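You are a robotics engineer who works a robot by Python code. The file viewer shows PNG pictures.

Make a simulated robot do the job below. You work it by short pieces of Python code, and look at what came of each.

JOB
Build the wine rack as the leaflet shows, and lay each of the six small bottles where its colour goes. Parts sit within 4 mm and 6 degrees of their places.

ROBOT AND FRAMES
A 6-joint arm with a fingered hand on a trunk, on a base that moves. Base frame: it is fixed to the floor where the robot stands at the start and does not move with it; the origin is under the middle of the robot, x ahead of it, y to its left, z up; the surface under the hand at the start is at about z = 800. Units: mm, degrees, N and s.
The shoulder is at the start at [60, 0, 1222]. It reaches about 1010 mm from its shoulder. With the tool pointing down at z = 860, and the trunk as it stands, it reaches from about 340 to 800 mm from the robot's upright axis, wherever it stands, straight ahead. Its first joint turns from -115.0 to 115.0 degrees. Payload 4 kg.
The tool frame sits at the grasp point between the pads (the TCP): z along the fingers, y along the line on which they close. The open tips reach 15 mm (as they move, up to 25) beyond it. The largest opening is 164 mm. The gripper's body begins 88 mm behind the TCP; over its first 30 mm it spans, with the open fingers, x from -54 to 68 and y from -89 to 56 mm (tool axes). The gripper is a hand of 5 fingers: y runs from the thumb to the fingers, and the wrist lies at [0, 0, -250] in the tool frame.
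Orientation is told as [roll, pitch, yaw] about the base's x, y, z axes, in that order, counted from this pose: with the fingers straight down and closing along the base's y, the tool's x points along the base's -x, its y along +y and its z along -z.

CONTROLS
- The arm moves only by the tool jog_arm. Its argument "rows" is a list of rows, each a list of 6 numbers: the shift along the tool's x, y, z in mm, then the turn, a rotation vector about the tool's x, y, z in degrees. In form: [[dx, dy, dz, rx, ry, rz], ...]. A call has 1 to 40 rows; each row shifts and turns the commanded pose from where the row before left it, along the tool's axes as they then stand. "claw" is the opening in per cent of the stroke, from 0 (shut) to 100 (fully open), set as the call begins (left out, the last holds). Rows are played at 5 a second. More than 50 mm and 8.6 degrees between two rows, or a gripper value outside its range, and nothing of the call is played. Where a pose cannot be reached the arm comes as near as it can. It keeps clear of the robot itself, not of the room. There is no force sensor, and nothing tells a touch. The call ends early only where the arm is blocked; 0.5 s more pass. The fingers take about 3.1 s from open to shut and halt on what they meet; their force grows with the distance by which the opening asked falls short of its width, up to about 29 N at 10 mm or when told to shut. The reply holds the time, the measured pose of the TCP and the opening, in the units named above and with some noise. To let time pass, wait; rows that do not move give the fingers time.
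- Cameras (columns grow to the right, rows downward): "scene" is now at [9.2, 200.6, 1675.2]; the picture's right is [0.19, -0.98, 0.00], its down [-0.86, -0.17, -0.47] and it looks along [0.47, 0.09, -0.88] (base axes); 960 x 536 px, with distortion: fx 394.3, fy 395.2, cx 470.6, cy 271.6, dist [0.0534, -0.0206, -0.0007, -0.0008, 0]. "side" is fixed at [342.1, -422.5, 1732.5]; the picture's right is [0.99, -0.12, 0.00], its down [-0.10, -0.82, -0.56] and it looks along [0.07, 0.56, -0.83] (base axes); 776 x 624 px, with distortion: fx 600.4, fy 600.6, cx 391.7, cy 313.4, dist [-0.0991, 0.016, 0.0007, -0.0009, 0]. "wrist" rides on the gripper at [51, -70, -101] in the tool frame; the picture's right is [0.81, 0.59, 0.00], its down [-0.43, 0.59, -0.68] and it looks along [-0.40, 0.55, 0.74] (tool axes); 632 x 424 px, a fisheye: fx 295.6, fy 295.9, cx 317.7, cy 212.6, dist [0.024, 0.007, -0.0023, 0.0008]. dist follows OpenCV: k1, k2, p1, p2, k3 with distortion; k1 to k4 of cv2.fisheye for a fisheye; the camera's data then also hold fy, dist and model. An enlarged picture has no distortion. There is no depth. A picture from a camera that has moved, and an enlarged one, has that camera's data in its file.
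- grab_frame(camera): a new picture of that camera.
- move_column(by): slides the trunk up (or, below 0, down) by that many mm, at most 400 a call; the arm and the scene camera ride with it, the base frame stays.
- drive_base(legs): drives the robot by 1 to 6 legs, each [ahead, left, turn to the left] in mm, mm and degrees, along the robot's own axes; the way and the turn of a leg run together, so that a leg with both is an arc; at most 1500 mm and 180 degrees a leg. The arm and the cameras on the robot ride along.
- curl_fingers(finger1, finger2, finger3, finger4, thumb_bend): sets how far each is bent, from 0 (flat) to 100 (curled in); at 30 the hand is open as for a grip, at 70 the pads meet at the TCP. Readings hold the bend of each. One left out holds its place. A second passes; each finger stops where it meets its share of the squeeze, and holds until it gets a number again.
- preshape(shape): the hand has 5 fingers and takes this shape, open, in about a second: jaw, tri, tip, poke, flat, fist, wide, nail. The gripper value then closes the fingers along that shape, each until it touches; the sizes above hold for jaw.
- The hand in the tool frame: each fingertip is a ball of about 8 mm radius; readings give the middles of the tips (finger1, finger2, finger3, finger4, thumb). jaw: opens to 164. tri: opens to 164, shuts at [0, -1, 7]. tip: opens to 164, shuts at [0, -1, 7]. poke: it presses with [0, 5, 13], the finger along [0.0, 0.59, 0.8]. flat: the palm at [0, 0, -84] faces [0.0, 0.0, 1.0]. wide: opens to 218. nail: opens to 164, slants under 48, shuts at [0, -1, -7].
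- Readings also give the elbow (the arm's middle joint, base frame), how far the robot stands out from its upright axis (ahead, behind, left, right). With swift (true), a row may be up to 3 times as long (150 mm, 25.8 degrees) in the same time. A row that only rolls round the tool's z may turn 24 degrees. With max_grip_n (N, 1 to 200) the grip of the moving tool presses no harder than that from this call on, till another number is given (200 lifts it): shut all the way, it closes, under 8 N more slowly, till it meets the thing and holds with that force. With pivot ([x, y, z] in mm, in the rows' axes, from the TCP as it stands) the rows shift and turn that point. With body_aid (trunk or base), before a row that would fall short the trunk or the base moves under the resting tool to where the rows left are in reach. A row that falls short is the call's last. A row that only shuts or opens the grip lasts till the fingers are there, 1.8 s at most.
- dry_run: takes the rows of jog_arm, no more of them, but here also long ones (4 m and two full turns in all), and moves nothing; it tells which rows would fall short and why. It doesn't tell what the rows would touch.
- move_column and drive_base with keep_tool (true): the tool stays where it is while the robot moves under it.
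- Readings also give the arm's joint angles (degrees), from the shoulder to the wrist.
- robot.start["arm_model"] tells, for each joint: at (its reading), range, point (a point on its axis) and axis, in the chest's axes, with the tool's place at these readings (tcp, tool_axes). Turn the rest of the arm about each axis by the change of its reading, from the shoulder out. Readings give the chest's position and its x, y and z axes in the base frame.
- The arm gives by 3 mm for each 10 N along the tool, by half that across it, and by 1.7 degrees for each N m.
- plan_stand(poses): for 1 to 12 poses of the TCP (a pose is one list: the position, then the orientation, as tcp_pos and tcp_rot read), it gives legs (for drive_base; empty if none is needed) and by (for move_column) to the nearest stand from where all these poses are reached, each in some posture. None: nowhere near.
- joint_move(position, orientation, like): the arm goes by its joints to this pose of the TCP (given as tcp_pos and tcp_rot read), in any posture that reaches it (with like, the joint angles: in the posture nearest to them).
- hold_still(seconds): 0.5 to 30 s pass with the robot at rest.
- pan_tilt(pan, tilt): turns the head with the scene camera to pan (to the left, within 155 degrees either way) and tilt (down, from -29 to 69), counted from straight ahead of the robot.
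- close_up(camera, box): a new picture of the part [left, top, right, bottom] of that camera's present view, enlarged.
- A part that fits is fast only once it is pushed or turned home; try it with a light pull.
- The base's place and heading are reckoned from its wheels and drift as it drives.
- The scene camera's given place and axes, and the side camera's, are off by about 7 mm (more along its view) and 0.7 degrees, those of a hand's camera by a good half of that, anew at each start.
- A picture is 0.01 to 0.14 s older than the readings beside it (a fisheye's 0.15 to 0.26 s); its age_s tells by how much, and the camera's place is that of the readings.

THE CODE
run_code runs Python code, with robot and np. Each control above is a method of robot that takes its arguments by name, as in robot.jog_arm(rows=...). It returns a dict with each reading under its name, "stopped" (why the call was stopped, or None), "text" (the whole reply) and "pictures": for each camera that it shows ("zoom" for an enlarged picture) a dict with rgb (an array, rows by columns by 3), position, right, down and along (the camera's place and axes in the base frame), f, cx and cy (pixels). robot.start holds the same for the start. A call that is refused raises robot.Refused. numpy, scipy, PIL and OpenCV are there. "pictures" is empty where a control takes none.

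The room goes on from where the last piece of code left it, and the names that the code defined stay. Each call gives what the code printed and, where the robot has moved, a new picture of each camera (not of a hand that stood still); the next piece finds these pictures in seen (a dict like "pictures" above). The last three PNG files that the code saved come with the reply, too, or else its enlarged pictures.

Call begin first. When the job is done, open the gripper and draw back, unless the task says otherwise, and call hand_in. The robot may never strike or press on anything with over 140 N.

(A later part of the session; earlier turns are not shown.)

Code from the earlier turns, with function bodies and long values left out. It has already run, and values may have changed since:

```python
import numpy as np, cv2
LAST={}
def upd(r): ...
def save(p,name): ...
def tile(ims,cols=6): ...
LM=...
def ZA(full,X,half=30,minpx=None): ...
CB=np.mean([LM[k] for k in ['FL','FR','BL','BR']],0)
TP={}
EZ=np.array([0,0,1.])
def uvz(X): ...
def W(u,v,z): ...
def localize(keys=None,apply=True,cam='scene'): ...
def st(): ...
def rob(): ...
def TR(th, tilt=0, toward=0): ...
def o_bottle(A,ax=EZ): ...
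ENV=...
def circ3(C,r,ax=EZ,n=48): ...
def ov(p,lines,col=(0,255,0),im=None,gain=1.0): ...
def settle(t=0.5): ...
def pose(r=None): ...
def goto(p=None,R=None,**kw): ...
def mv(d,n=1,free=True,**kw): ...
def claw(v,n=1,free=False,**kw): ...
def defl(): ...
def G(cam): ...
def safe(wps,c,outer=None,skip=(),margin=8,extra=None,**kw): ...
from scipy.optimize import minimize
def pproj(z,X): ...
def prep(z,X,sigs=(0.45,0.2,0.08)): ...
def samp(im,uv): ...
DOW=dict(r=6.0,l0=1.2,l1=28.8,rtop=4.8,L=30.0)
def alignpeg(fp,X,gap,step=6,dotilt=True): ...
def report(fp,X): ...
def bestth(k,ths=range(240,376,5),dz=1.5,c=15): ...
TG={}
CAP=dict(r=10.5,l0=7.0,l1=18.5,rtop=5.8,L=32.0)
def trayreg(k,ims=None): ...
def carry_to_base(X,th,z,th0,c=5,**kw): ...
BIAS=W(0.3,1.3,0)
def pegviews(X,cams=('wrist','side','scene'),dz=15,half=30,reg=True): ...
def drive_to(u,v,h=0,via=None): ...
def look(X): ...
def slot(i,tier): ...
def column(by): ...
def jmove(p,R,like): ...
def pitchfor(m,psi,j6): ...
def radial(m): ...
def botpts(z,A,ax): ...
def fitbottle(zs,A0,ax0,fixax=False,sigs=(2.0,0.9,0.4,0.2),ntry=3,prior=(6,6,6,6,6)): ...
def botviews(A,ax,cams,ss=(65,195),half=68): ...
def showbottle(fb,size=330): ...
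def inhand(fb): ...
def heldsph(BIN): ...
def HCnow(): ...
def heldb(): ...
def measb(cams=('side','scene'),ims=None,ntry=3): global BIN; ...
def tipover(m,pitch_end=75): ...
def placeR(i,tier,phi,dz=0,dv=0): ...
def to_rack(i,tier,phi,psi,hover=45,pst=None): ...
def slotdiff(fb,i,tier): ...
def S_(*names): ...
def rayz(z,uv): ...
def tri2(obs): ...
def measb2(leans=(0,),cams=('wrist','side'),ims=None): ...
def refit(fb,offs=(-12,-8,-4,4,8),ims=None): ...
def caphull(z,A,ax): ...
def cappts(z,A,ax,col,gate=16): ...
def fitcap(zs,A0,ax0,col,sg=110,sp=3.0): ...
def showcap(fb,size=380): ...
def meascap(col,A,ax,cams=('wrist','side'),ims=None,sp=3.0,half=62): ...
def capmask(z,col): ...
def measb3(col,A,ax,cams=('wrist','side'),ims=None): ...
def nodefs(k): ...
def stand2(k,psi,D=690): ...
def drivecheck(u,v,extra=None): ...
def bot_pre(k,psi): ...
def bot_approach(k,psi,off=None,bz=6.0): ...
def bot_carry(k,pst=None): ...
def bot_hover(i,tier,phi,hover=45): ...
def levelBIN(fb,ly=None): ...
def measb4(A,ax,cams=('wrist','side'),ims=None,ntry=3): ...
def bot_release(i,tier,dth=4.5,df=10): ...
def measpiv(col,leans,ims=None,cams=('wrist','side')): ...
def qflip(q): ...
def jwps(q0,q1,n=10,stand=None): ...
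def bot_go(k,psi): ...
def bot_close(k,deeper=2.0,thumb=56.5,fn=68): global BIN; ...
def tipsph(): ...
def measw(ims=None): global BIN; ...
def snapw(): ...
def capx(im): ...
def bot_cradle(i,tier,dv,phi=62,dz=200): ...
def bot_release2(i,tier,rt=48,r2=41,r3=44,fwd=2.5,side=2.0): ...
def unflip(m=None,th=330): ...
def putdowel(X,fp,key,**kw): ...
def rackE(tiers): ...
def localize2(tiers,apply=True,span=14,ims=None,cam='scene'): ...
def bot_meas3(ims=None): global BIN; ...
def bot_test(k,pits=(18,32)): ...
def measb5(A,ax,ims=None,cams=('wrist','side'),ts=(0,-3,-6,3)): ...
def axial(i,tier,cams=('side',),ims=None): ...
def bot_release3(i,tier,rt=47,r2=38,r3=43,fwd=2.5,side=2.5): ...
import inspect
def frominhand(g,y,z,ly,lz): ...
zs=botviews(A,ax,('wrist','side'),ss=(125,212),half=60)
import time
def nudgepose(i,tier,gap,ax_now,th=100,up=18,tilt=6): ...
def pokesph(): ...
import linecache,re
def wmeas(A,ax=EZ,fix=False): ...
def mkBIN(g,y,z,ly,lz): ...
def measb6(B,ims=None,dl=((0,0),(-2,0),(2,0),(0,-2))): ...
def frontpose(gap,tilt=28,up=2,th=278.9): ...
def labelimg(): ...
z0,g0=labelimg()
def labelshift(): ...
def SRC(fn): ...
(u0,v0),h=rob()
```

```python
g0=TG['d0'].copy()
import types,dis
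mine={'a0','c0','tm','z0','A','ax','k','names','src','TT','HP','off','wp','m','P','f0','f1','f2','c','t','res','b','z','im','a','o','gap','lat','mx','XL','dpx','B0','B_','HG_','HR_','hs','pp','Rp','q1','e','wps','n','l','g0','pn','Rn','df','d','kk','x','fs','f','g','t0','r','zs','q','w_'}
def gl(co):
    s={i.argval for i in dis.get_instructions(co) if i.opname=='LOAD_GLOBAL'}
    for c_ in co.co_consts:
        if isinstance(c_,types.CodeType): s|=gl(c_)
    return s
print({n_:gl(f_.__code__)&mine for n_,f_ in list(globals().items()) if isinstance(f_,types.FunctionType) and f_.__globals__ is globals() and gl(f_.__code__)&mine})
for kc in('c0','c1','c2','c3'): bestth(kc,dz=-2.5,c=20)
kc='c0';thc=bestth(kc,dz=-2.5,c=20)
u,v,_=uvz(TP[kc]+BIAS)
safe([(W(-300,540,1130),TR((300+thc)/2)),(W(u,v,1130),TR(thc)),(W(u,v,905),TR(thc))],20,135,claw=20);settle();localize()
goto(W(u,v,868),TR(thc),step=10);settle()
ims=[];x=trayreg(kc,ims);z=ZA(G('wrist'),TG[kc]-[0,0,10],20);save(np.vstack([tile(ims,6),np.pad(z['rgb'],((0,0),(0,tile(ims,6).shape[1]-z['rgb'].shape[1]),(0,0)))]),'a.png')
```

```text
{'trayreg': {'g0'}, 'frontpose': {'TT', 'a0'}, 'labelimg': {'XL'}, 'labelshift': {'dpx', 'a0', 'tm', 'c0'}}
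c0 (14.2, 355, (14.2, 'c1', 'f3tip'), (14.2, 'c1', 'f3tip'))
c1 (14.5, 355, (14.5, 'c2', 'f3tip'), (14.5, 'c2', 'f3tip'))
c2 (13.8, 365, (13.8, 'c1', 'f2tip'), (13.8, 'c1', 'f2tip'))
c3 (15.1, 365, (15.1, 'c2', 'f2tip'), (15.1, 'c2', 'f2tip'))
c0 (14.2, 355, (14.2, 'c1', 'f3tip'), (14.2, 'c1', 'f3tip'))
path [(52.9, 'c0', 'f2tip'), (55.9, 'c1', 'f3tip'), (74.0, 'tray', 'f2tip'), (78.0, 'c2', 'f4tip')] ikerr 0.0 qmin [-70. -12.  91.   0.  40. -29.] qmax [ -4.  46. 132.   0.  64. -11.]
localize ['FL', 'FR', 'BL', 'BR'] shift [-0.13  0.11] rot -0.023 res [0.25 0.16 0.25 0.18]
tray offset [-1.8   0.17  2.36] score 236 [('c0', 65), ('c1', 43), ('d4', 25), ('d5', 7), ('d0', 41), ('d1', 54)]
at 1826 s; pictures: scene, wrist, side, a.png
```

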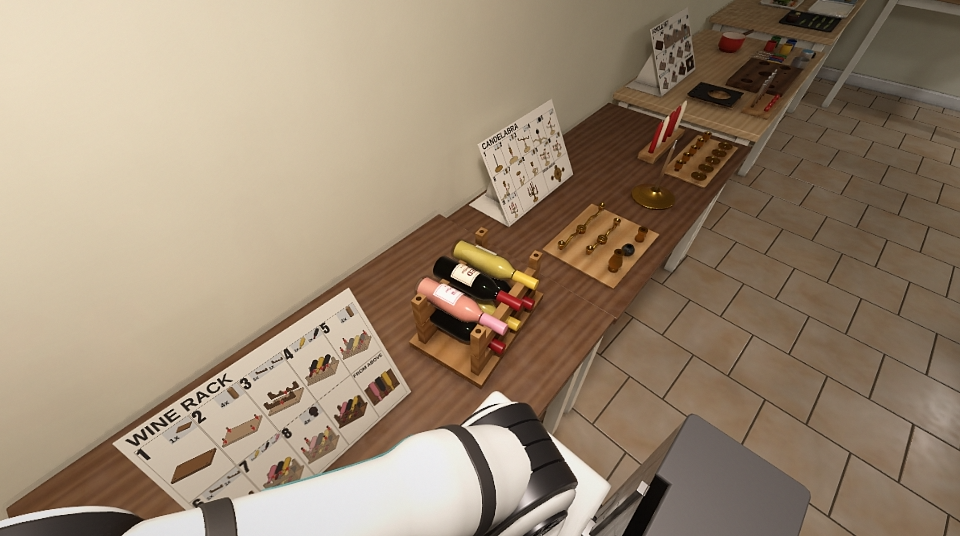

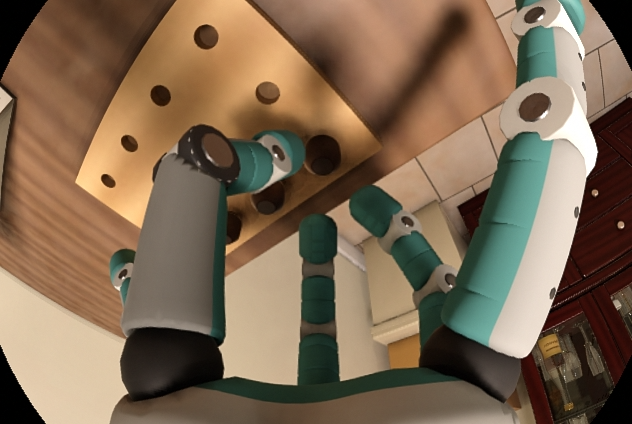

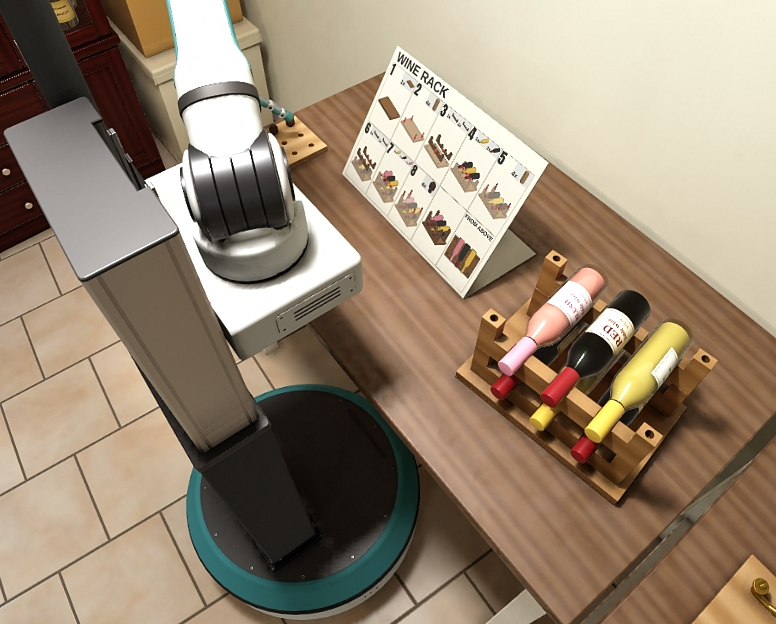

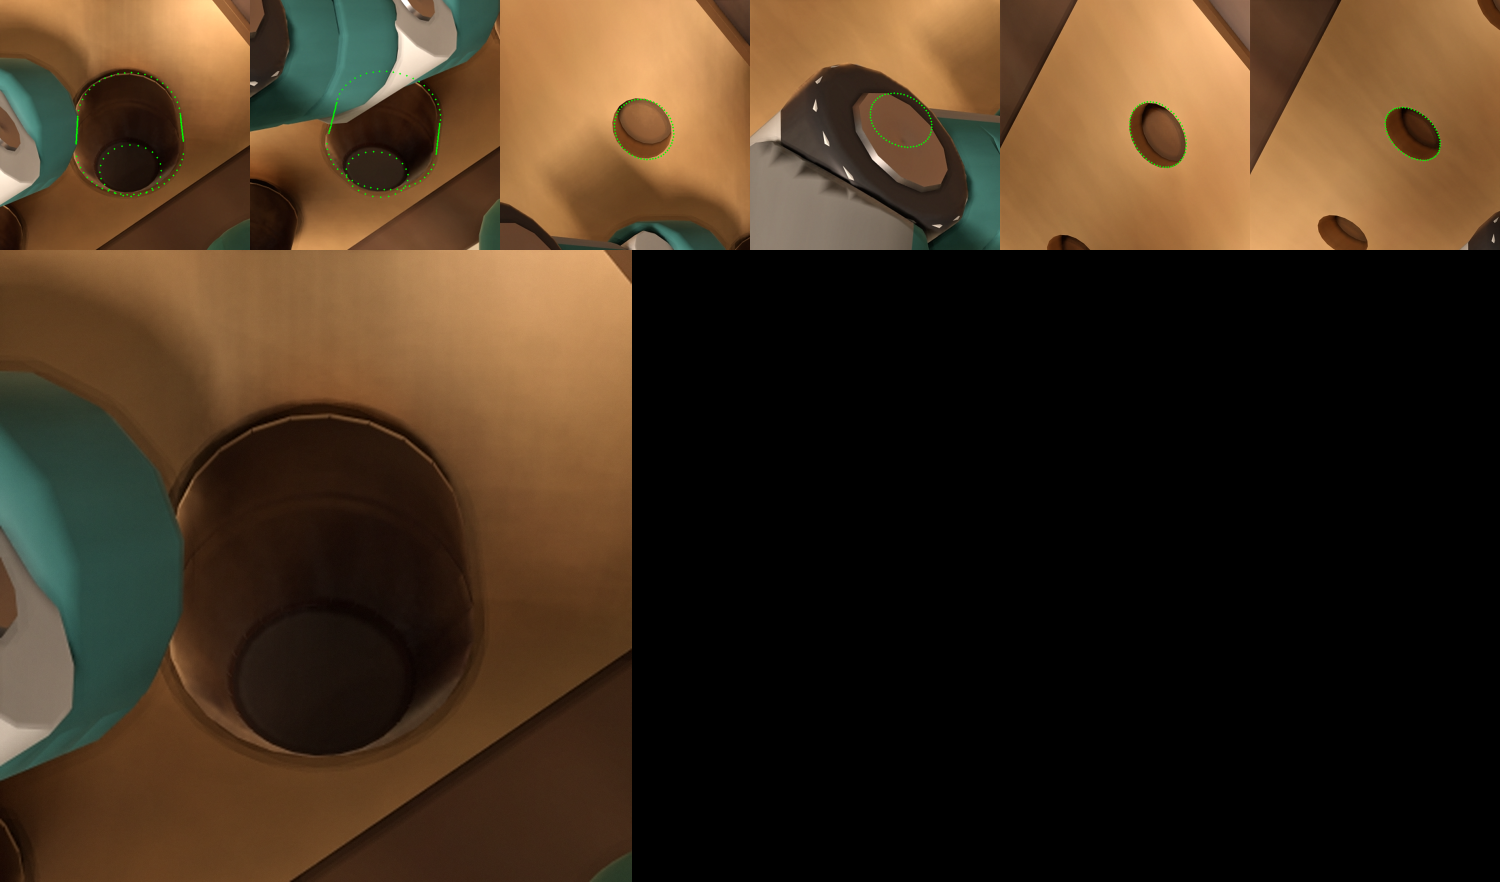

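```python
views=[]
z=ZA(G('wrist'),TG['c0']-[0,0,10],20);views.append(z)
safe([(W(u,v,905),TR(thc)),(W(-490,640,885),TR(360))],20,135,claw=20);settle()
full=G('wrist')
for j in('c0','c1','c2','c3'):
    z=ZA(full,TG[j]-[0,0,10],20)
    if z is not None: views.append(z)
look(TG['c1']);fs_=G('scene')
for j in('c0','c1'):
    z=ZA(fs_,TG[j]-[0,0,10],20,minpx=8)
    if z is not None: views.append(z)
def sq(im,s=380):
    H,Wd=im.shape[:2];m=min(H,Wd);return cv2.resize(im[(H-m)//2:(H+m)//2,(Wd-m)//2:(Wd+m)//2],(s,s),interpolation=cv2.INTER_AREA)
def br(im,g=0.6): return (255*(im/255.)**g).astype(np.uint8)
save(tile([sq(br(z['rgb'])) for z in views],4),'a.png');st()
```

```text
path [(34.8, 'c3', 'f2tip'), (35.0, 'c0', 'f2tip'), (38.8, 'c2', 'f2tip'), (39.0, 'c1', 'f3tip')] ikerr 0.0 qmin [-70.  45.  81.   0.  38. -38.] qmax [-52.  54.  95.   0.  45. -16.]
t 1830.4 tcp [310.68 743.52 884.4 ] uvz [-488.57  640.81  884.4 ] rpy [ 0.    0.04 29.98] w 33.1 J [-52.2, 53.8, 0.0, 82.0, 0.2, 44.0, -38.2]
at 1830 s; pictures: scene, wrist, side, a.png
```

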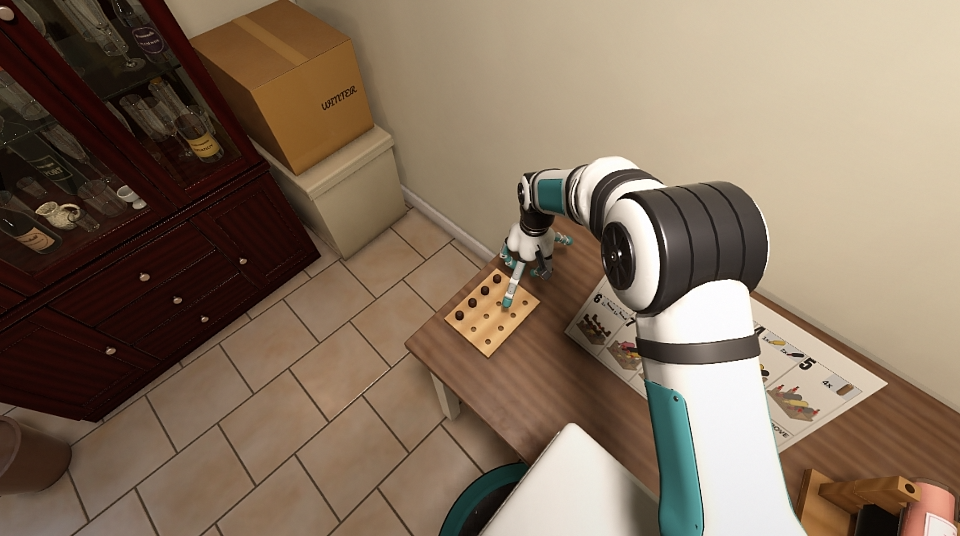

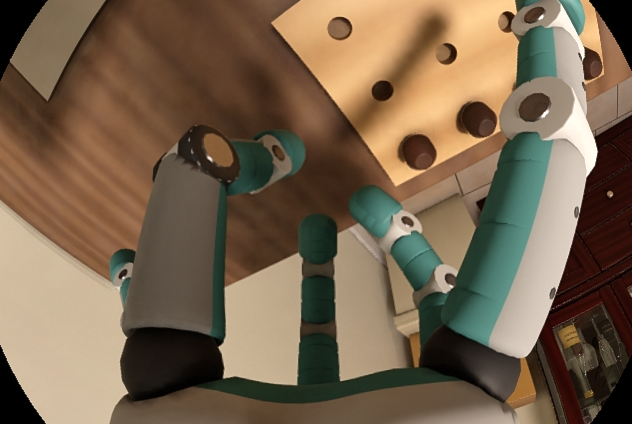

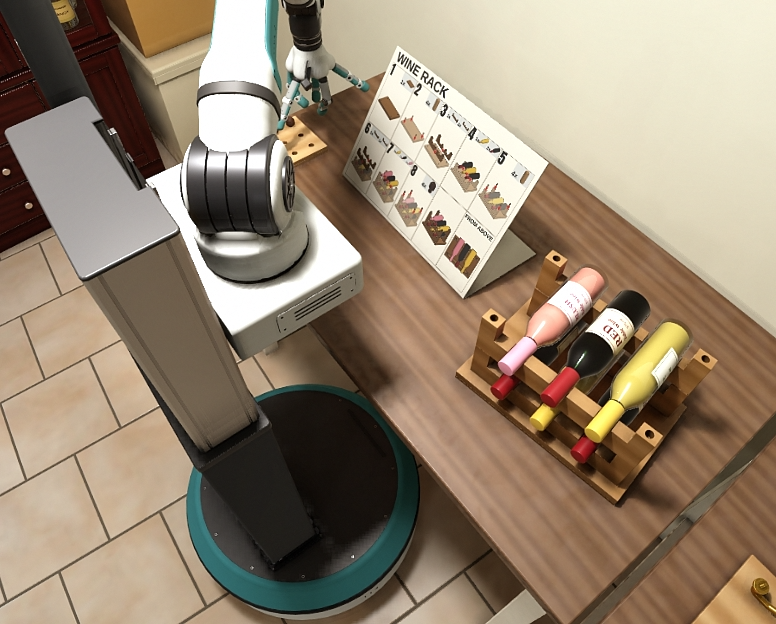

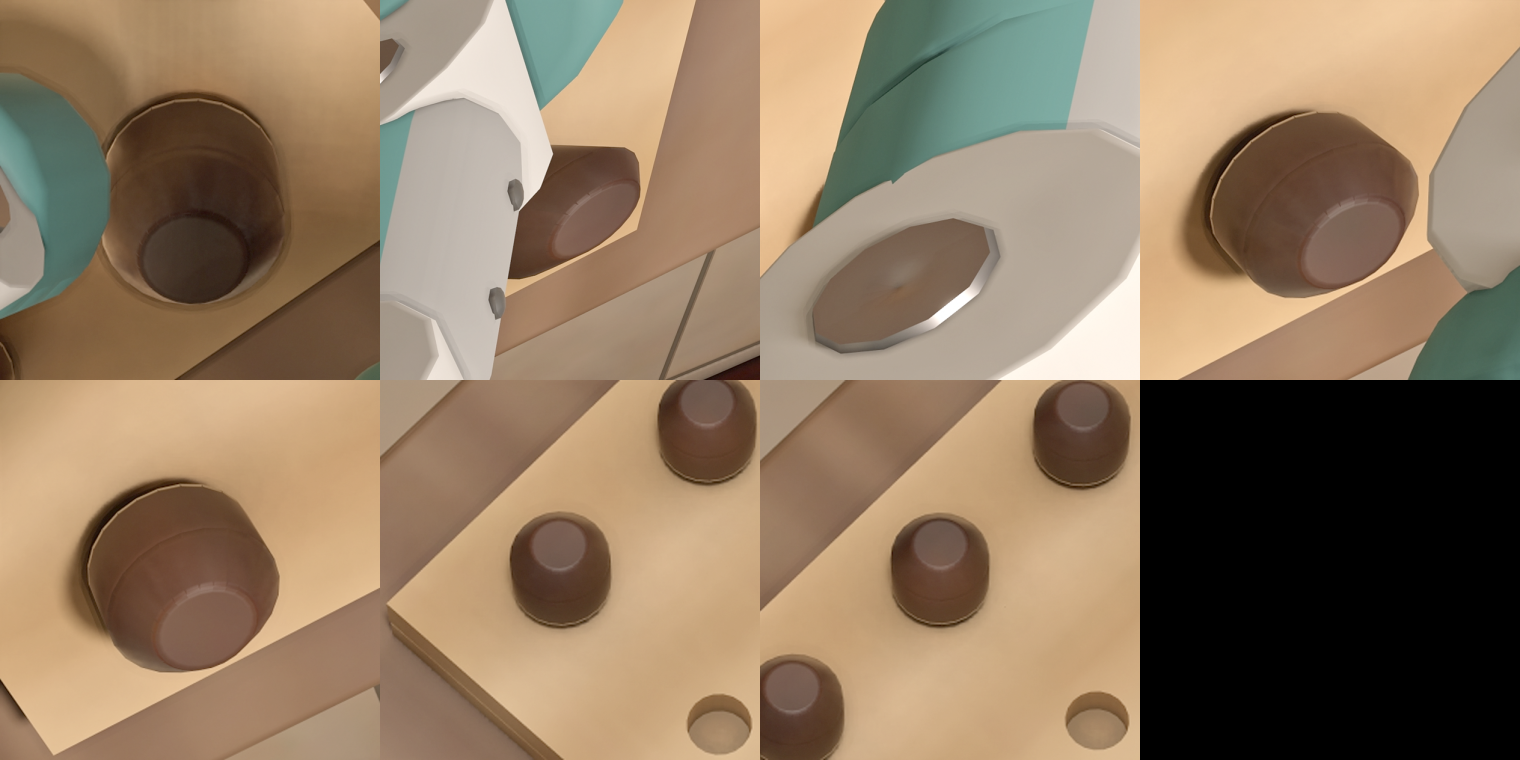

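```python
from scipy.spatial import ConvexHull
def revpts(z,T,ax,prof,n=72,rings=(),step=3.0):
    # silhouette (convex hull) of circles prof=[(depth,r)], as pixel points with outward normals; plus near arcs of rings
    e1=np.cross(ax,[1,0,0.]);e1/=np.linalg.norm(e1);e2=np.cross(ax,e1);a=np.linspace(0,2*np.pi,n,endpoint=False)[:,None];E=e1*np.cos(a)+e2*np.sin(a)
    U=pproj(z,np.vstack([T+ax*d+r*E for d,r in prof]));H=U[ConvexHull(U).vertices];H=np.vstack([H,H[:1]])
    s=np.r_[0,np.cumsum(np.linalg.norm(np.diff(H,axis=0),axis=1))];t=np.linspace(0,s[-1],80,endpoint=False)
    f=lambda t:np.c_[np.interp(t%s[-1],s,H[:,0]),np.interp(t%s[-1],s,H[:,1])]
    P=f(t);Tg=f(t+s[-1]/200)-f(t-s[-1]/200);Ps=[P];Ts=[Tg]
    v=z['position']-T;v=v-(v@ax)*ax;v/=np.linalg.norm(v);w=np.cross(ax,v)
    for d,r,span,m in rings:
        b=np.linspace(-span,span,m)[:,None];c=lambda b:pproj(z,T+ax*d+r*(v*np.cos(b)+w*np.sin(b)))
        Ps.append(c(b));Ts.append(c(b+0.02)-c(b-0.02))
    P=np.vstack(Ps);Tg=np.vstack(Ts);Tg/=np.linalg.norm(Tg,axis=1)[:,None]+1e-9
    return P,np.c_[Tg[:,1],-Tg[:,0]]
def escore(pr,lev,P,N,cap=0.25):
    gx,gy=pr[0][lev];return np.tanh(np.linalg.norm(samp(gx,P)*N[:,:1]+samp(gy,P)*N[:,1:],axis=1)/cap).sum()
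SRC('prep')
VV_=[(views[0],'c0'),(views[3],'c2'),(views[4],'c3'),(views[5],'c0'),(views[6],'c1')]
PR=[prep(z,TG[j]) for z,j in VV_]
def mkprof(y): return [(0,y[0]),(y[1],y[2]),(y[3],y[4]),(y[5],y[4])]
def pts(i,y,sh):
    z,j=VV_[i];T=TG[j]+[0,0,y[6]]+z['right']*0+np.r_[sh,0]
    return revpts(z,T,-EZ,mkprof(y),rings=[(0,y[0],3.1,40),(y[3],y[4],1.1,16)])
y=np.array([5.8,6,9.3,12,10.5,20,0.]);SH=[]
for i in range(5):
    best=min((-escore(PR[i],0,*pts(i,y,np.array([a,b]))),a,b) for a in np.arange(-7,7.1,0.7) for b in np.arange(-7,7.1,0.7));SH.append(best[1:])
X_=np.r_[y[:6],np.ravel(SH)]
def tot(X,lev): return -sum(escore(PR[i],lev,*pts(i,np.r_[X[:6],0],X[6+2*i:8+2*i])) for i in range(5))
for lev in(0,1,2,2):
    X_=minimize(tot,X_,args=(lev,),method='Powell',options=dict(xtol=0.02,ftol=1e-3,maxfev=1200,direc=np.eye(16)*0.3)).x;print(lev,np.round(X_,2),tot(X_,lev))
ims=[]
for i in range(5):
    im=br(VV_[i][0]['rgb']).copy()
    for u_ in pts(i,np.r_[X_[:6],0],X_[6+2*i:8+2*i])[0]: cv2.circle(im,(int(u_[0]),int(u_[1])),2,(0,255,0),-1)
    ims.append(sq(im,500))
save(tile(ims,3),'a.png')
```

```text
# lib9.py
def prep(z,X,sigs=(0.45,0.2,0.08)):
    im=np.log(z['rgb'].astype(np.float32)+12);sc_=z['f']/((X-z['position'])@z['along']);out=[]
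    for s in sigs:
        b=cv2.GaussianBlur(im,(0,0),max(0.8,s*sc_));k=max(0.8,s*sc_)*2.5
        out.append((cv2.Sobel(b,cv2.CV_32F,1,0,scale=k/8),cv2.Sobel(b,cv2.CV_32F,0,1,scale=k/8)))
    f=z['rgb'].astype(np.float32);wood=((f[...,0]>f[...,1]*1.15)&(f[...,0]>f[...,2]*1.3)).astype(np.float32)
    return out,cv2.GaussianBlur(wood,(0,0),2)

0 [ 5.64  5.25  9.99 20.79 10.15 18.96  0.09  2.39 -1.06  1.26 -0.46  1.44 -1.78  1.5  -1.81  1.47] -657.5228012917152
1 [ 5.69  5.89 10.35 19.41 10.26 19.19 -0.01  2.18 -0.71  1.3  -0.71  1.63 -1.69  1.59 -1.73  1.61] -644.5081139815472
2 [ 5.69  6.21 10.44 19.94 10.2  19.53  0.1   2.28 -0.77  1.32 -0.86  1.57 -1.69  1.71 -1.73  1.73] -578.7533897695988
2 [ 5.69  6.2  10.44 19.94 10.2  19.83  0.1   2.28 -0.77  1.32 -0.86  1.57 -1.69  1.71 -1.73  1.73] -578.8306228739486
at 1830 s; pictures: a.png
```

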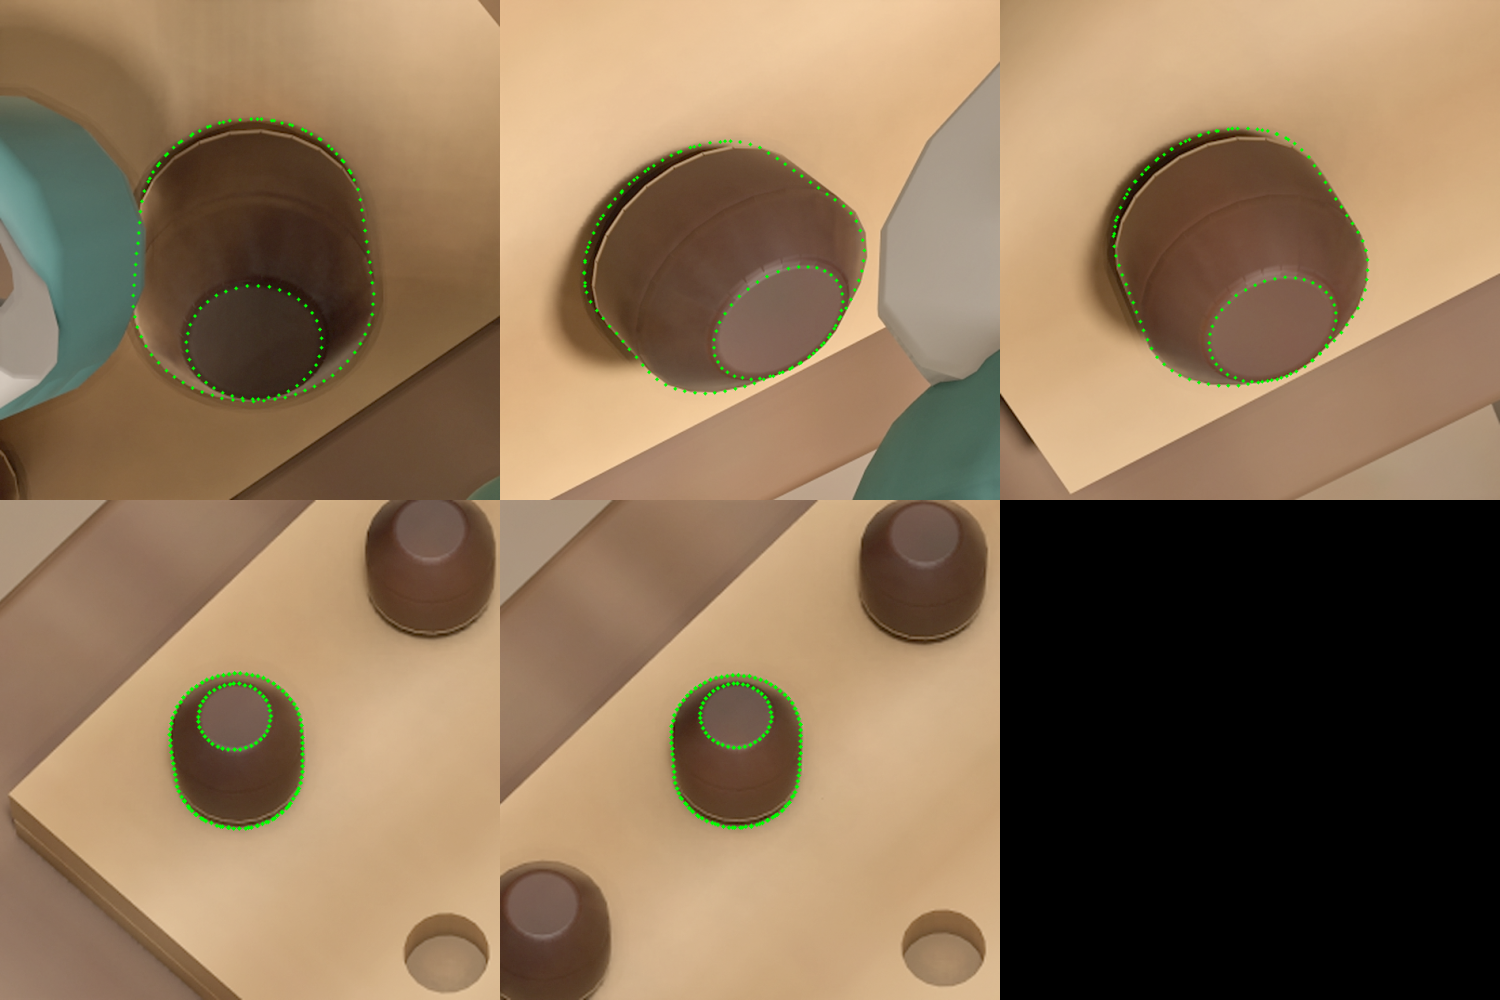

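```python
lo=np.array([5.3,2.5,7.0,6.5,9.8,16.5]);hi=np.array([6.6,5.5,10,12,11,18.9])
def tot2(X,lev): return tot(X,lev)+200*(np.clip(lo-X[:6],0,9)**2+np.clip(X[:6]-hi,0,9)**2).sum()
out=[]
for d3 in(8,9.5):
    X2=np.r_[5.9,4,8.6,d3,10.4,18,X_[6:]]
    for lev in(1,2,2): X2=minimize(tot2,X2,args=(lev,),method='Nelder-Mead',options=dict(initial_simplex=np.vstack([X2,X2+np.eye(16)*0.3]),maxfev=1500,adaptive=True)).x
    print(np.round(X2,2),tot2(X2,2));out.append((tot2(X2,2),tuple(X2)))
X2=np.array(min(out)[1]);ims=[]
for i in range(5):
    im=br(VV_[i][0]['rgb']).copy()
    for u_ in pts(i,np.r_[X2[:6],0],X2[6+2*i:8+2*i])[0]: cv2.circle(im,(int(u_[0]),int(u_[1])),2,(0,255,0),-1)
    ims.append(sq(im,500))
save(tile(ims,3),'a.png')
```

```text
[ 5.68  4.63  9.22  7.34 10.49 17.9   0.23  2.4  -1.05  1.38 -0.8   1.68 -1.76  1.4  -1.78  1.38] -517.5012746223565
[ 5.72  4.69  8.53  9.5  10.56 17.67  0.23  2.38 -1.03  1.39 -0.89  1.64 -1.71  1.56 -1.75  1.6 ] -503.99628496316166
at 1830 s; pictures: a.png
```

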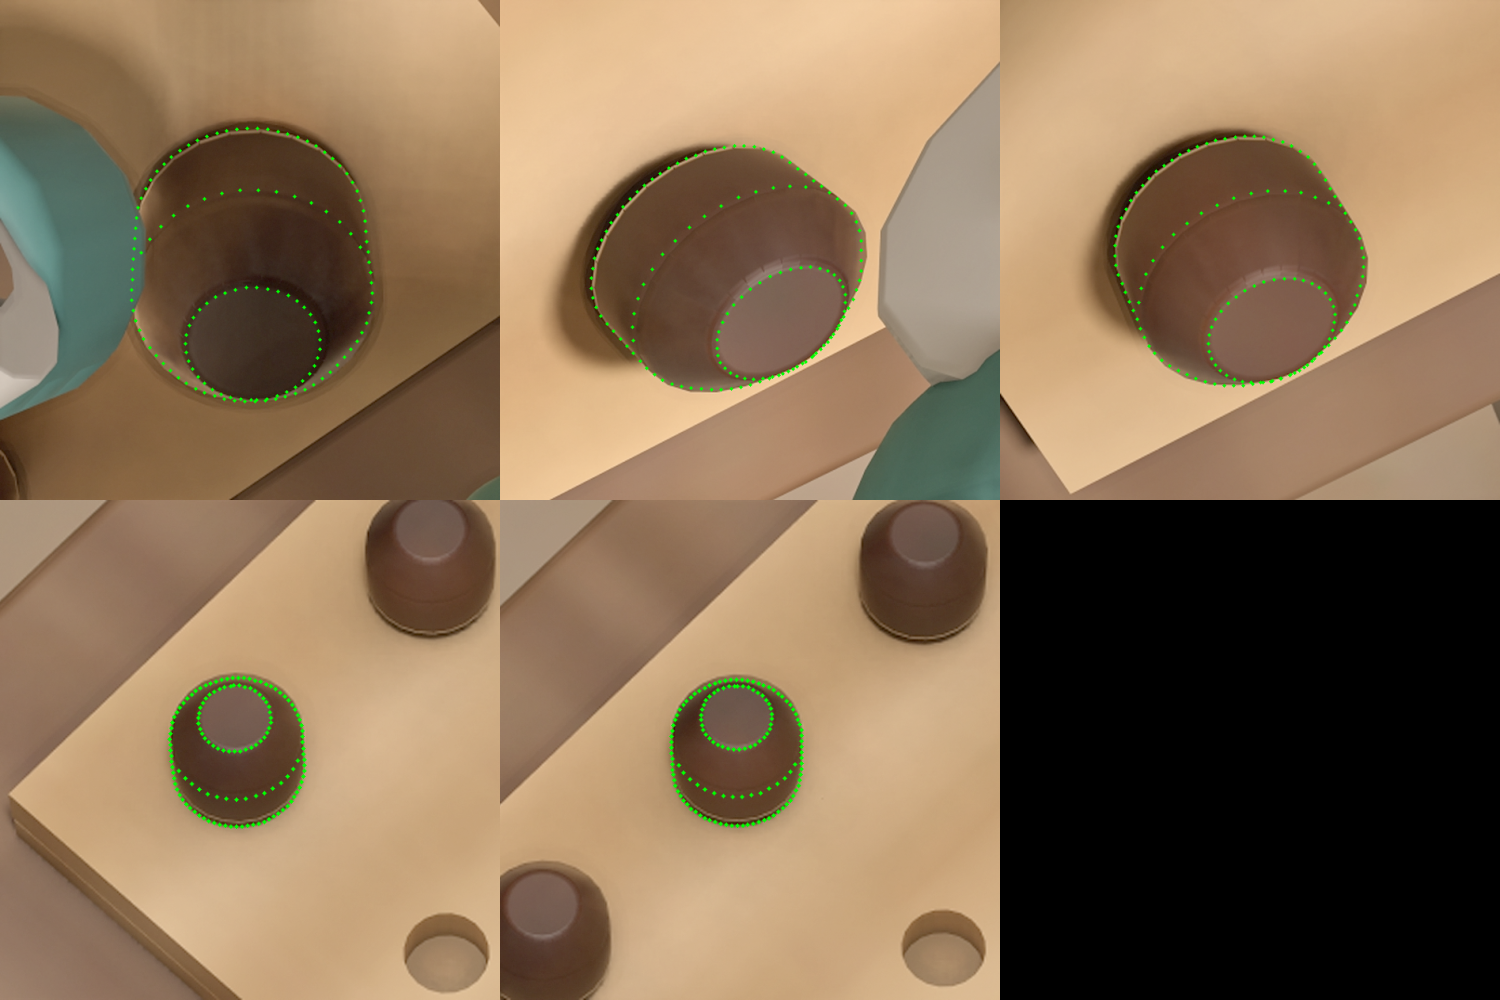

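```python
CAP.update(l0=7.0,l1=17.8,r=10.5,rtop=5.7)
look(CB+[0,0,60])
safe([(W(-490,640,905),TR(360)),(W(u-2,v-1,905),TR(thc))],20,135,claw=20);goto(W(u-2,v-1,880),TR(thc),step=10);goto(W(u-2,v-1,868),TR(thc),step=10);settle()
ims=[];x=trayreg(kc,ims)
T=TG[kc]+x;R=TR(thc)
goto(T+[0,0,8],R,step=6);goto(T+[0,0,-4],R,step=3);settle();print(defl())
z=ZA(G('wrist'),T-[0,0,10],30);i1=sq(br(z['rgb']),500)
claw(0,6,max_grip_n=7);settle();print('grip',LAST['grip_width'],[LAST['fingertips'][i] for i in(1,2,4)],defl())
z=ZA(G('wrist'),T-[0,0,10],30);i2=sq(br(z['rgb']),500)
save(np.hstack([i1,i2]),'a.png')
```

```text
path [(51.2, 'c2', 'f3tip'), (51.3, 'c3', 'f3tip'), (51.9, 'c1', 'f2tip'), (52.2, 'c0', 'f2tip')] ikerr 0.0 qmin [-70.  45.  82.   0.  40. -38.] qmax [-52.  52.  95.   0.  46. -16.]
tray offset [-1.67  1.63  0.32] score 313 [('c0', 67), ('c1', 56), ('d4', 59), ('d5', 11), ('d0', 60), ('d1', 60)]
[ 0.52 -0.31  0.6 ]
grip 15.8 [[9.0, 13.3, 6.9], [-10.2, 12.9, 5.8], [1.0, -16.2, 7.3]] [ 0.39 -0.58  0.6 ]
at 1843 s; pictures: scene, wrist, side, a.png
```

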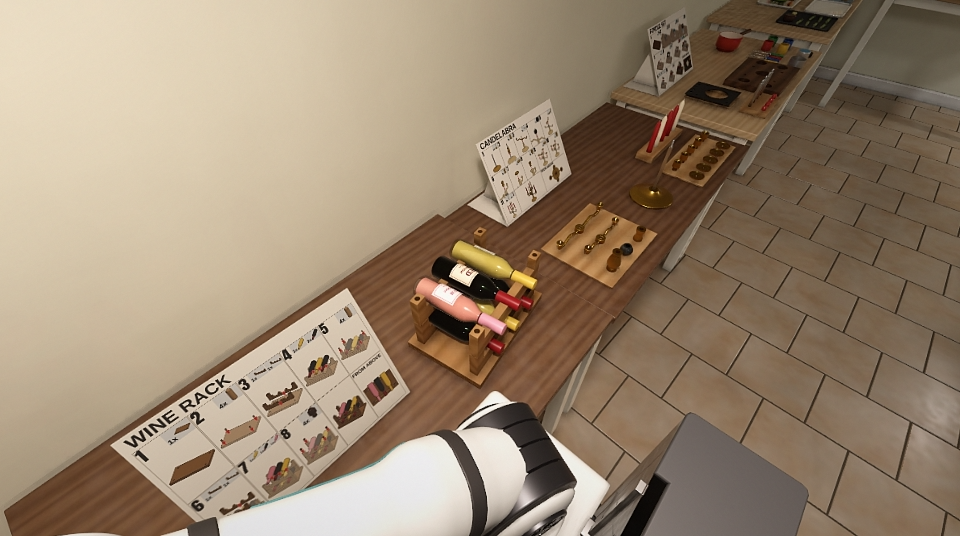

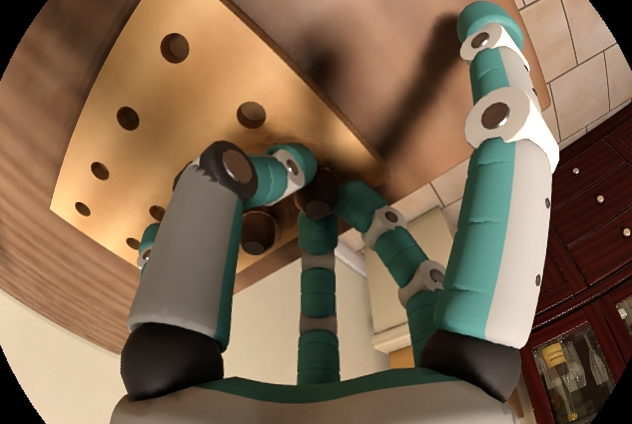

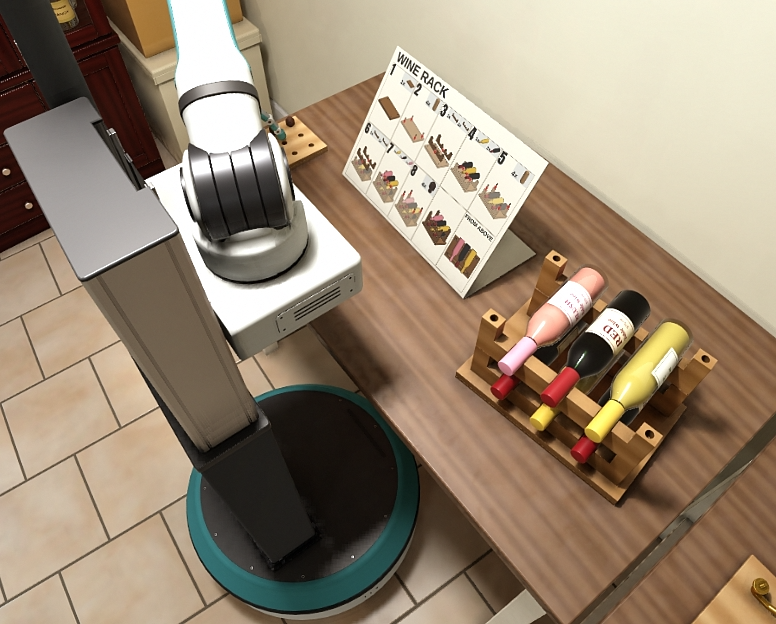

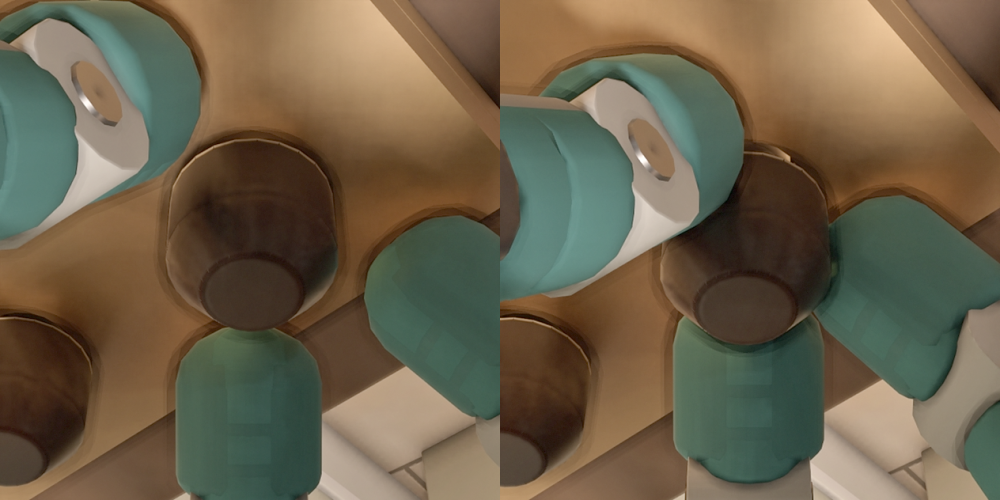

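```python
mv([0,0,16],4,free=False);mv([0,0,48],6);del ENV[kc];settle();print(LAST['grip_width'],[LAST['fingertips'][i] for i in(1,2,4)])
X=LM['BR'];thb=240
carry_to_base(X,thb,X[2]+48,thc,c=10);settle();st();print(LAST['grip_width'])
zs=pegviews(X,('wrist','side','scene'),dz=26,half=36)
save(tile([sq(br(z['rgb'],0.75),600) for z in zs],3),'a.png')
```

```text
15.7 [[10.3, 12.4, 7.2], [-10.2, 12.9, 5.8], [1.0, -16.2, 7.3]]
path [(14.0, 'B2', 'held'), (45.4, 's12', 'held'), (59.2, 'c1', 'held'), (60.6, 's02', 'f1tip')] ikerr 0.0 qmin [-70. -11.  70.   0.  41. -35.] qmax [ 46.  46. 135.   0.  71. -14.]
t 1854.9 tcp [ 849.35  -57.48 1033.09] uvz [ 474.45  706.81 1033.09] rpy [ -0.04   0.01 -90.01] w 16.2 J [46.1, 45.3, 0.0, 73.0, 0.0, 61.9, -16.6]
16.2
Traceback (most recent call last):
  File "code241", line 4, in <module>
    zs=pegviews(X,('wrist','side','scene'),dz=26,half=36)
  File "code52", line 5, in pegviews
    z=ZA(G(cam),X+[0,0,dz],half,minpx=8)
  File "code15", line 19, in ZA
    z=zoomat(full['cam'],full,X,half,minpx)
ValueError: operands could not be broadcast together with shapes (6,) (3,)
at 1855 s; pictures: scene, wrist, side
```

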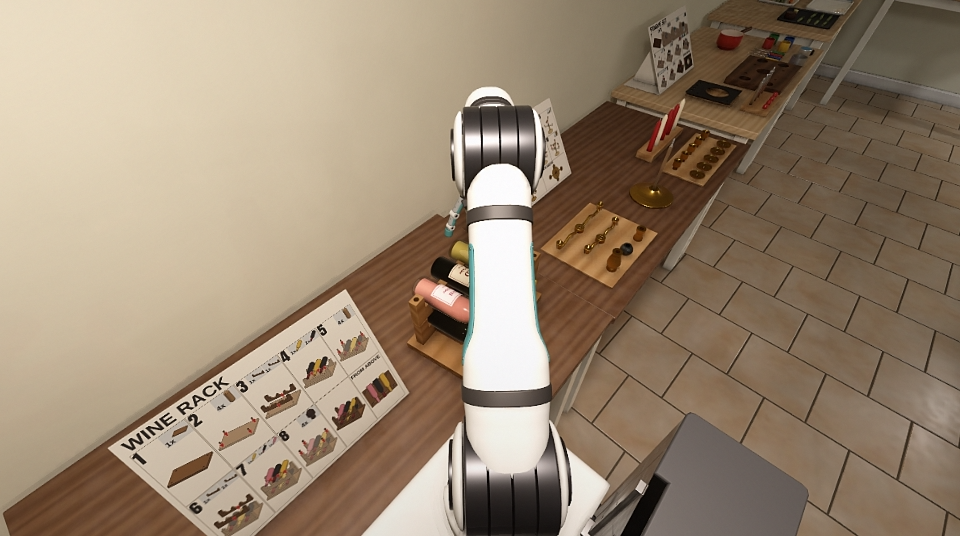

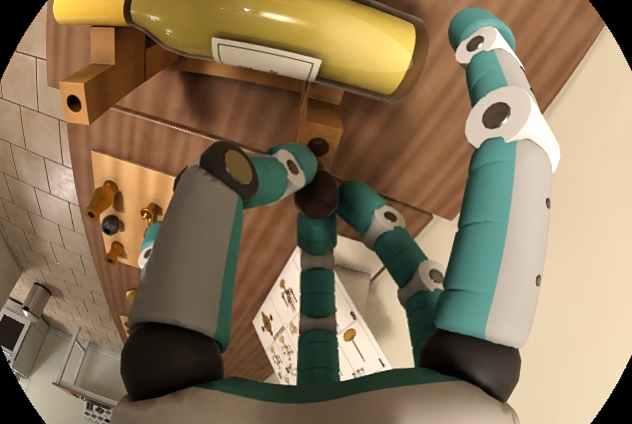

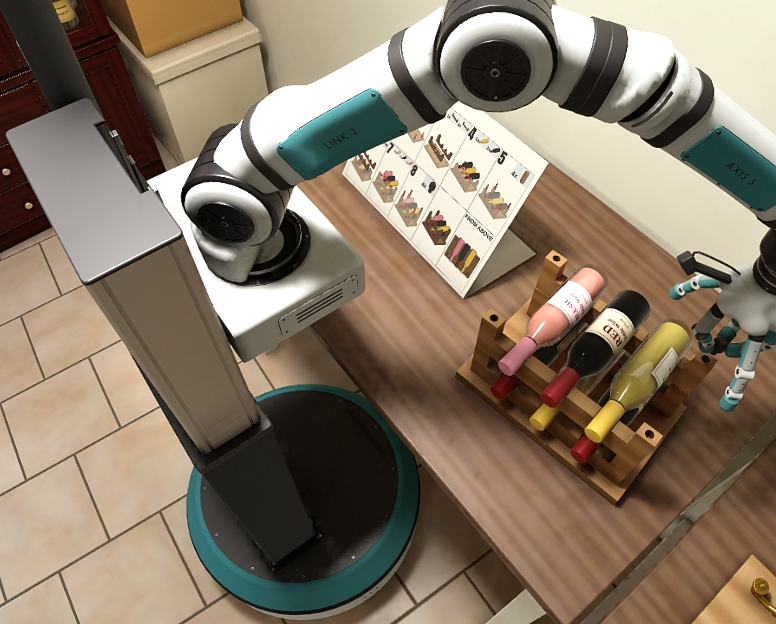

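```python
X=np.array(LM['BR'],float)
zs=pegviews(X,('wrist','side'),dz=26,half=36)
save(tile([sq(br(z['rgb'],0.7),620) for z in zs],2),'a.png')
```

```text
wrist hole [-0.57 -0.2 ] 63;   side hole [0.32 1.52] 90;
at 1855 s; pictures: a.png
```

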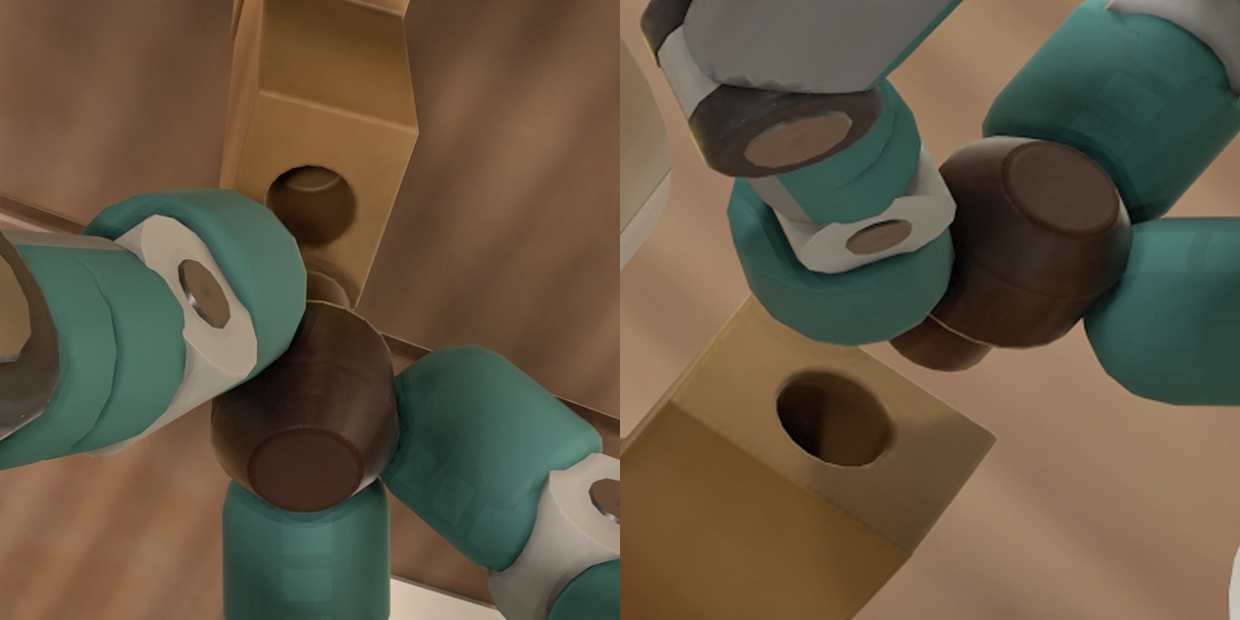

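```python
CPROF=[(0,5.7),(0.4,6.2),(4.6,9.2),(7.3,10.5),(17.8,10.45)]
def cappts(z,T,ax,L,rs=6.0):
    P,N=revpts(z,T,ax,CPROF,n=48,rings=[(0,5.7,3.1,30),(7.3,10.5,1.0,10),(17.8,10.45,1.0,14)])
    H=P[:80];c=H.mean(0);N=N*np.sign(((P-c)*N).sum(1))[:,None]
    P2,N2=revpts(z,T,ax,[(16,rs),(L-1.0,rs),(L,rs-1.0)],n=32);c2=P2.mean(0);N2=N2*np.sign(((P2-c2)*N2).sum(1))[:,None]
    out=(((P2[:,None,:]-H[None])*N[None,:80]).sum(2).max(1)>2.0)
    return np.vstack([P,P2]),np.vstack([N,N2]),np.r_[np.ones(len(P)),out*1.6]
def capscore(z,pr,lev,T,ax,L,rs=6.0,cap=0.25):
    P,N,Wt=cappts(z,T,ax,L,rs);gx,gy=pr[0][lev];s=z['f']/((T-z['position'])@z['along'])
    return (np.tanh(np.linalg.norm(samp(gx,P)*N[:,:1]+samp(gy,P)*N[:,1:],axis=1)/cap)*samp(pr[1],P-N*0.7*s)*Wt).sum()
def fitcap(zs,T0,ax0,L=32.0,span=2.0,freeL=False,n0=160,rs=6.0):
    prs=[prep(z,T0) for z in zs]
    def un(x):
        T=T0+x[:3];B=T0+ax0*L+np.r_[x[3:5],x[2]];return T,(B-T)/np.linalg.norm(B-T)
    def f(x,lev):
        T,ax=un(x);return -sum(capscore(z,pr,lev,T,ax,L+(x[5] if freeL else 0),rs) for z,pr in zip(zs,prs))
    rng=np.random.default_rng(0);C=[(f(np.zeros(6),0),np.zeros(6))]
    for i in range(n0):
        t=rng.uniform(-span,span,3)*[1,1,0.8];x=np.r_[t,t[:2]+rng.normal(0,0.7,2),rng.normal(0,1.5)*freeL];C.append((f(x,0),x))
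    C.sort(key=lambda a:a[0]);best=[]
    for _,x in C[:4]:
        for lev in(0,1,2): x=minimize(f,x,args=(lev,),method='Nelder-Mead',options=dict(initial_simplex=np.vstack([x,x+np.eye(6)*[0.6,0.3,0.12][lev]]),xatol=0.02,fatol=0.02,maxfev=220)).x
        best.append((f(x,2),x))
    best.sort(key=lambda a:a[0]);s,x=best[0];T,ax=un(x);L1=L+(x[5] if freeL else 0)
    return dict(T=T,ax=ax,B=T+ax*L1,L=L1,score=-s,alts=[(round(-a,1),np.round(b[:5]-x[:5],2)) for a,b in best[1:3]],ncam=len(zs))
def showcap(zs,fp,X=None,size=460,half=26,rs=6.0):
    ims=[]
    for z in zs:
        im=br(z['rgb'],0.7).copy()
        if X is not None: im=ov(z,[circ3(X,6.35)],(0,200,255),im)
        P,N,Wt=cappts(z,fp['T'],fp['ax'],fp['L'],rs)
        for u in P[Wt>0]: cv2.circle(im,(int(round(u[0]*16)),int(round(u[1]*16))),18,(0,255,0),-1,cv2.LINE_AA,4)
        C=fp['T']+fp['ax']*22;c=pproj(z,C[None])[0];h=half*z['f']/((C-z['position'])@z['along'])
        A=np.array([[size/2/h,0,size/2-c[0]*size/2/h],[0,size/2/h,size/2-c[1]*size/2/h]]);ims.append(cv2.warpAffine(im,A,(size,size),flags=cv2.INTER_AREA))
    return np.hstack(ims)
p,R=pose();t0=time.time();fp=fitcap(zs,p+R@[0,0,-4.5],R[:,2],freeL=True,span=3,n0=300);report(fp,X);print(fp['L'],fp['alts'],time.time()-t0)
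save(showcap(zs,fp,X,700),'a.png')
```

```text
bottom-hole [ 1.34 -0.44 22.09] tilt [ 0.18 -0.8 ] top in tool [-1.34  0.54 -4.52] score 195 defl [0.07 0.29 0.91]
31.144058212030856 [(np.float64(194.5), array([ 0.04, -0.  , -0.01, -0.03,  0.  ])), (np.float64(173.7), array([-0.31, -0.16, -0.04,  0.93,  0.72]))] 11.493095874786377
at 1855 s; pictures: a.png
```

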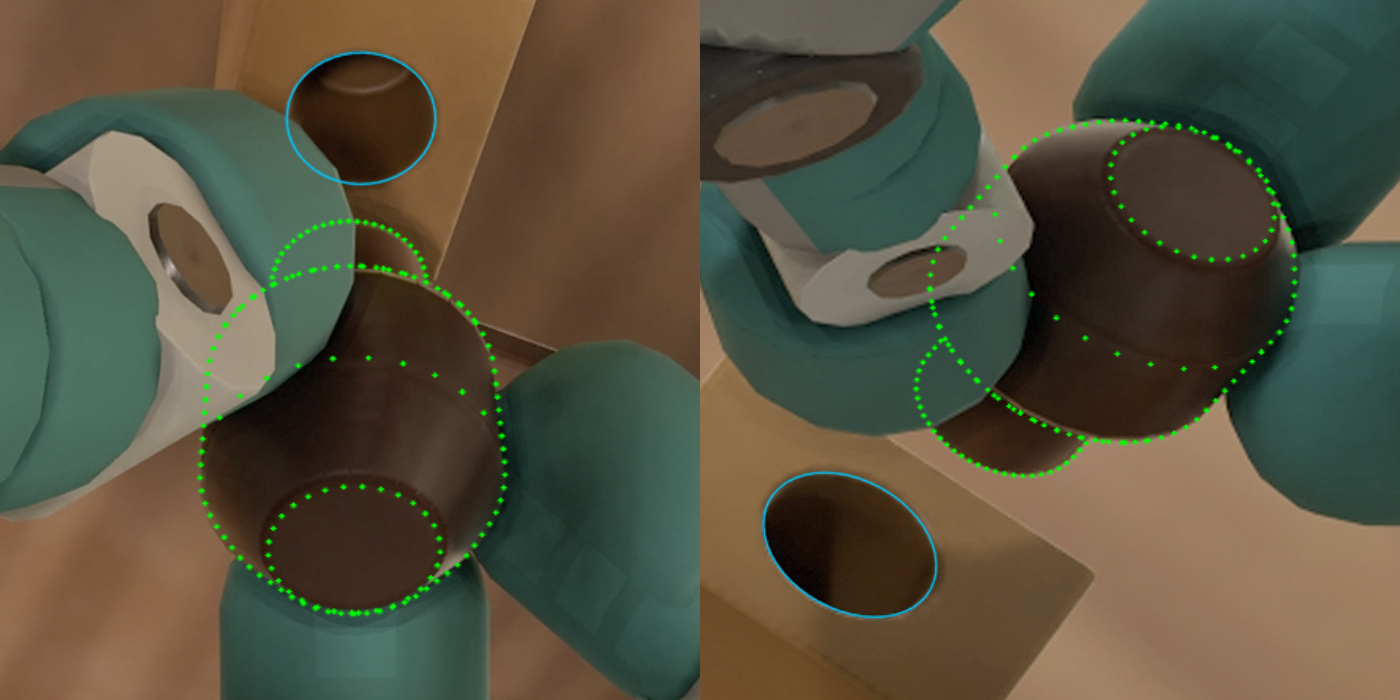

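```python
LC=31.2
def meascapheld(X,g=None,ims=None,span=1.2,cams=('wrist','side')):
    p,R=pose()
    if g is None: g=dict(T=p+R@[-0.7,0.3,-4.5],ax=R[:,2]);span=3
    zs=pegviews(X,cams,dz=(g['T'][2]-X[2])/2+2,half=max(30,(g['T'][2]-X[2])/2+10));fp=fitcap(zs,g['T'],g['ax'],LC,span=span,n0=260 if span>2 else 100);report(fp,X)
    if ims is not None: ims.append(showcap(zs,fp,X,400))
    return fp
ims=[];g=alignpeg(fp,X,11,step=4,dotilt=0.0);fp=meascapheld(X,g,ims);save(tile(ims,1),'a.png')
```

```text
wrist hole [-0.43  0.43] 42;   side hole [0.41 1.47] 42;
bottom-hole [ 0.21 -0.44 10.61] tilt [-0.29 -0.57] top in tool [-1.78  0.35 -3.76] score 195 defl [ 0.51 -0.08  0.46]
at 1856 s; pictures: scene, wrist, side, a.png
```

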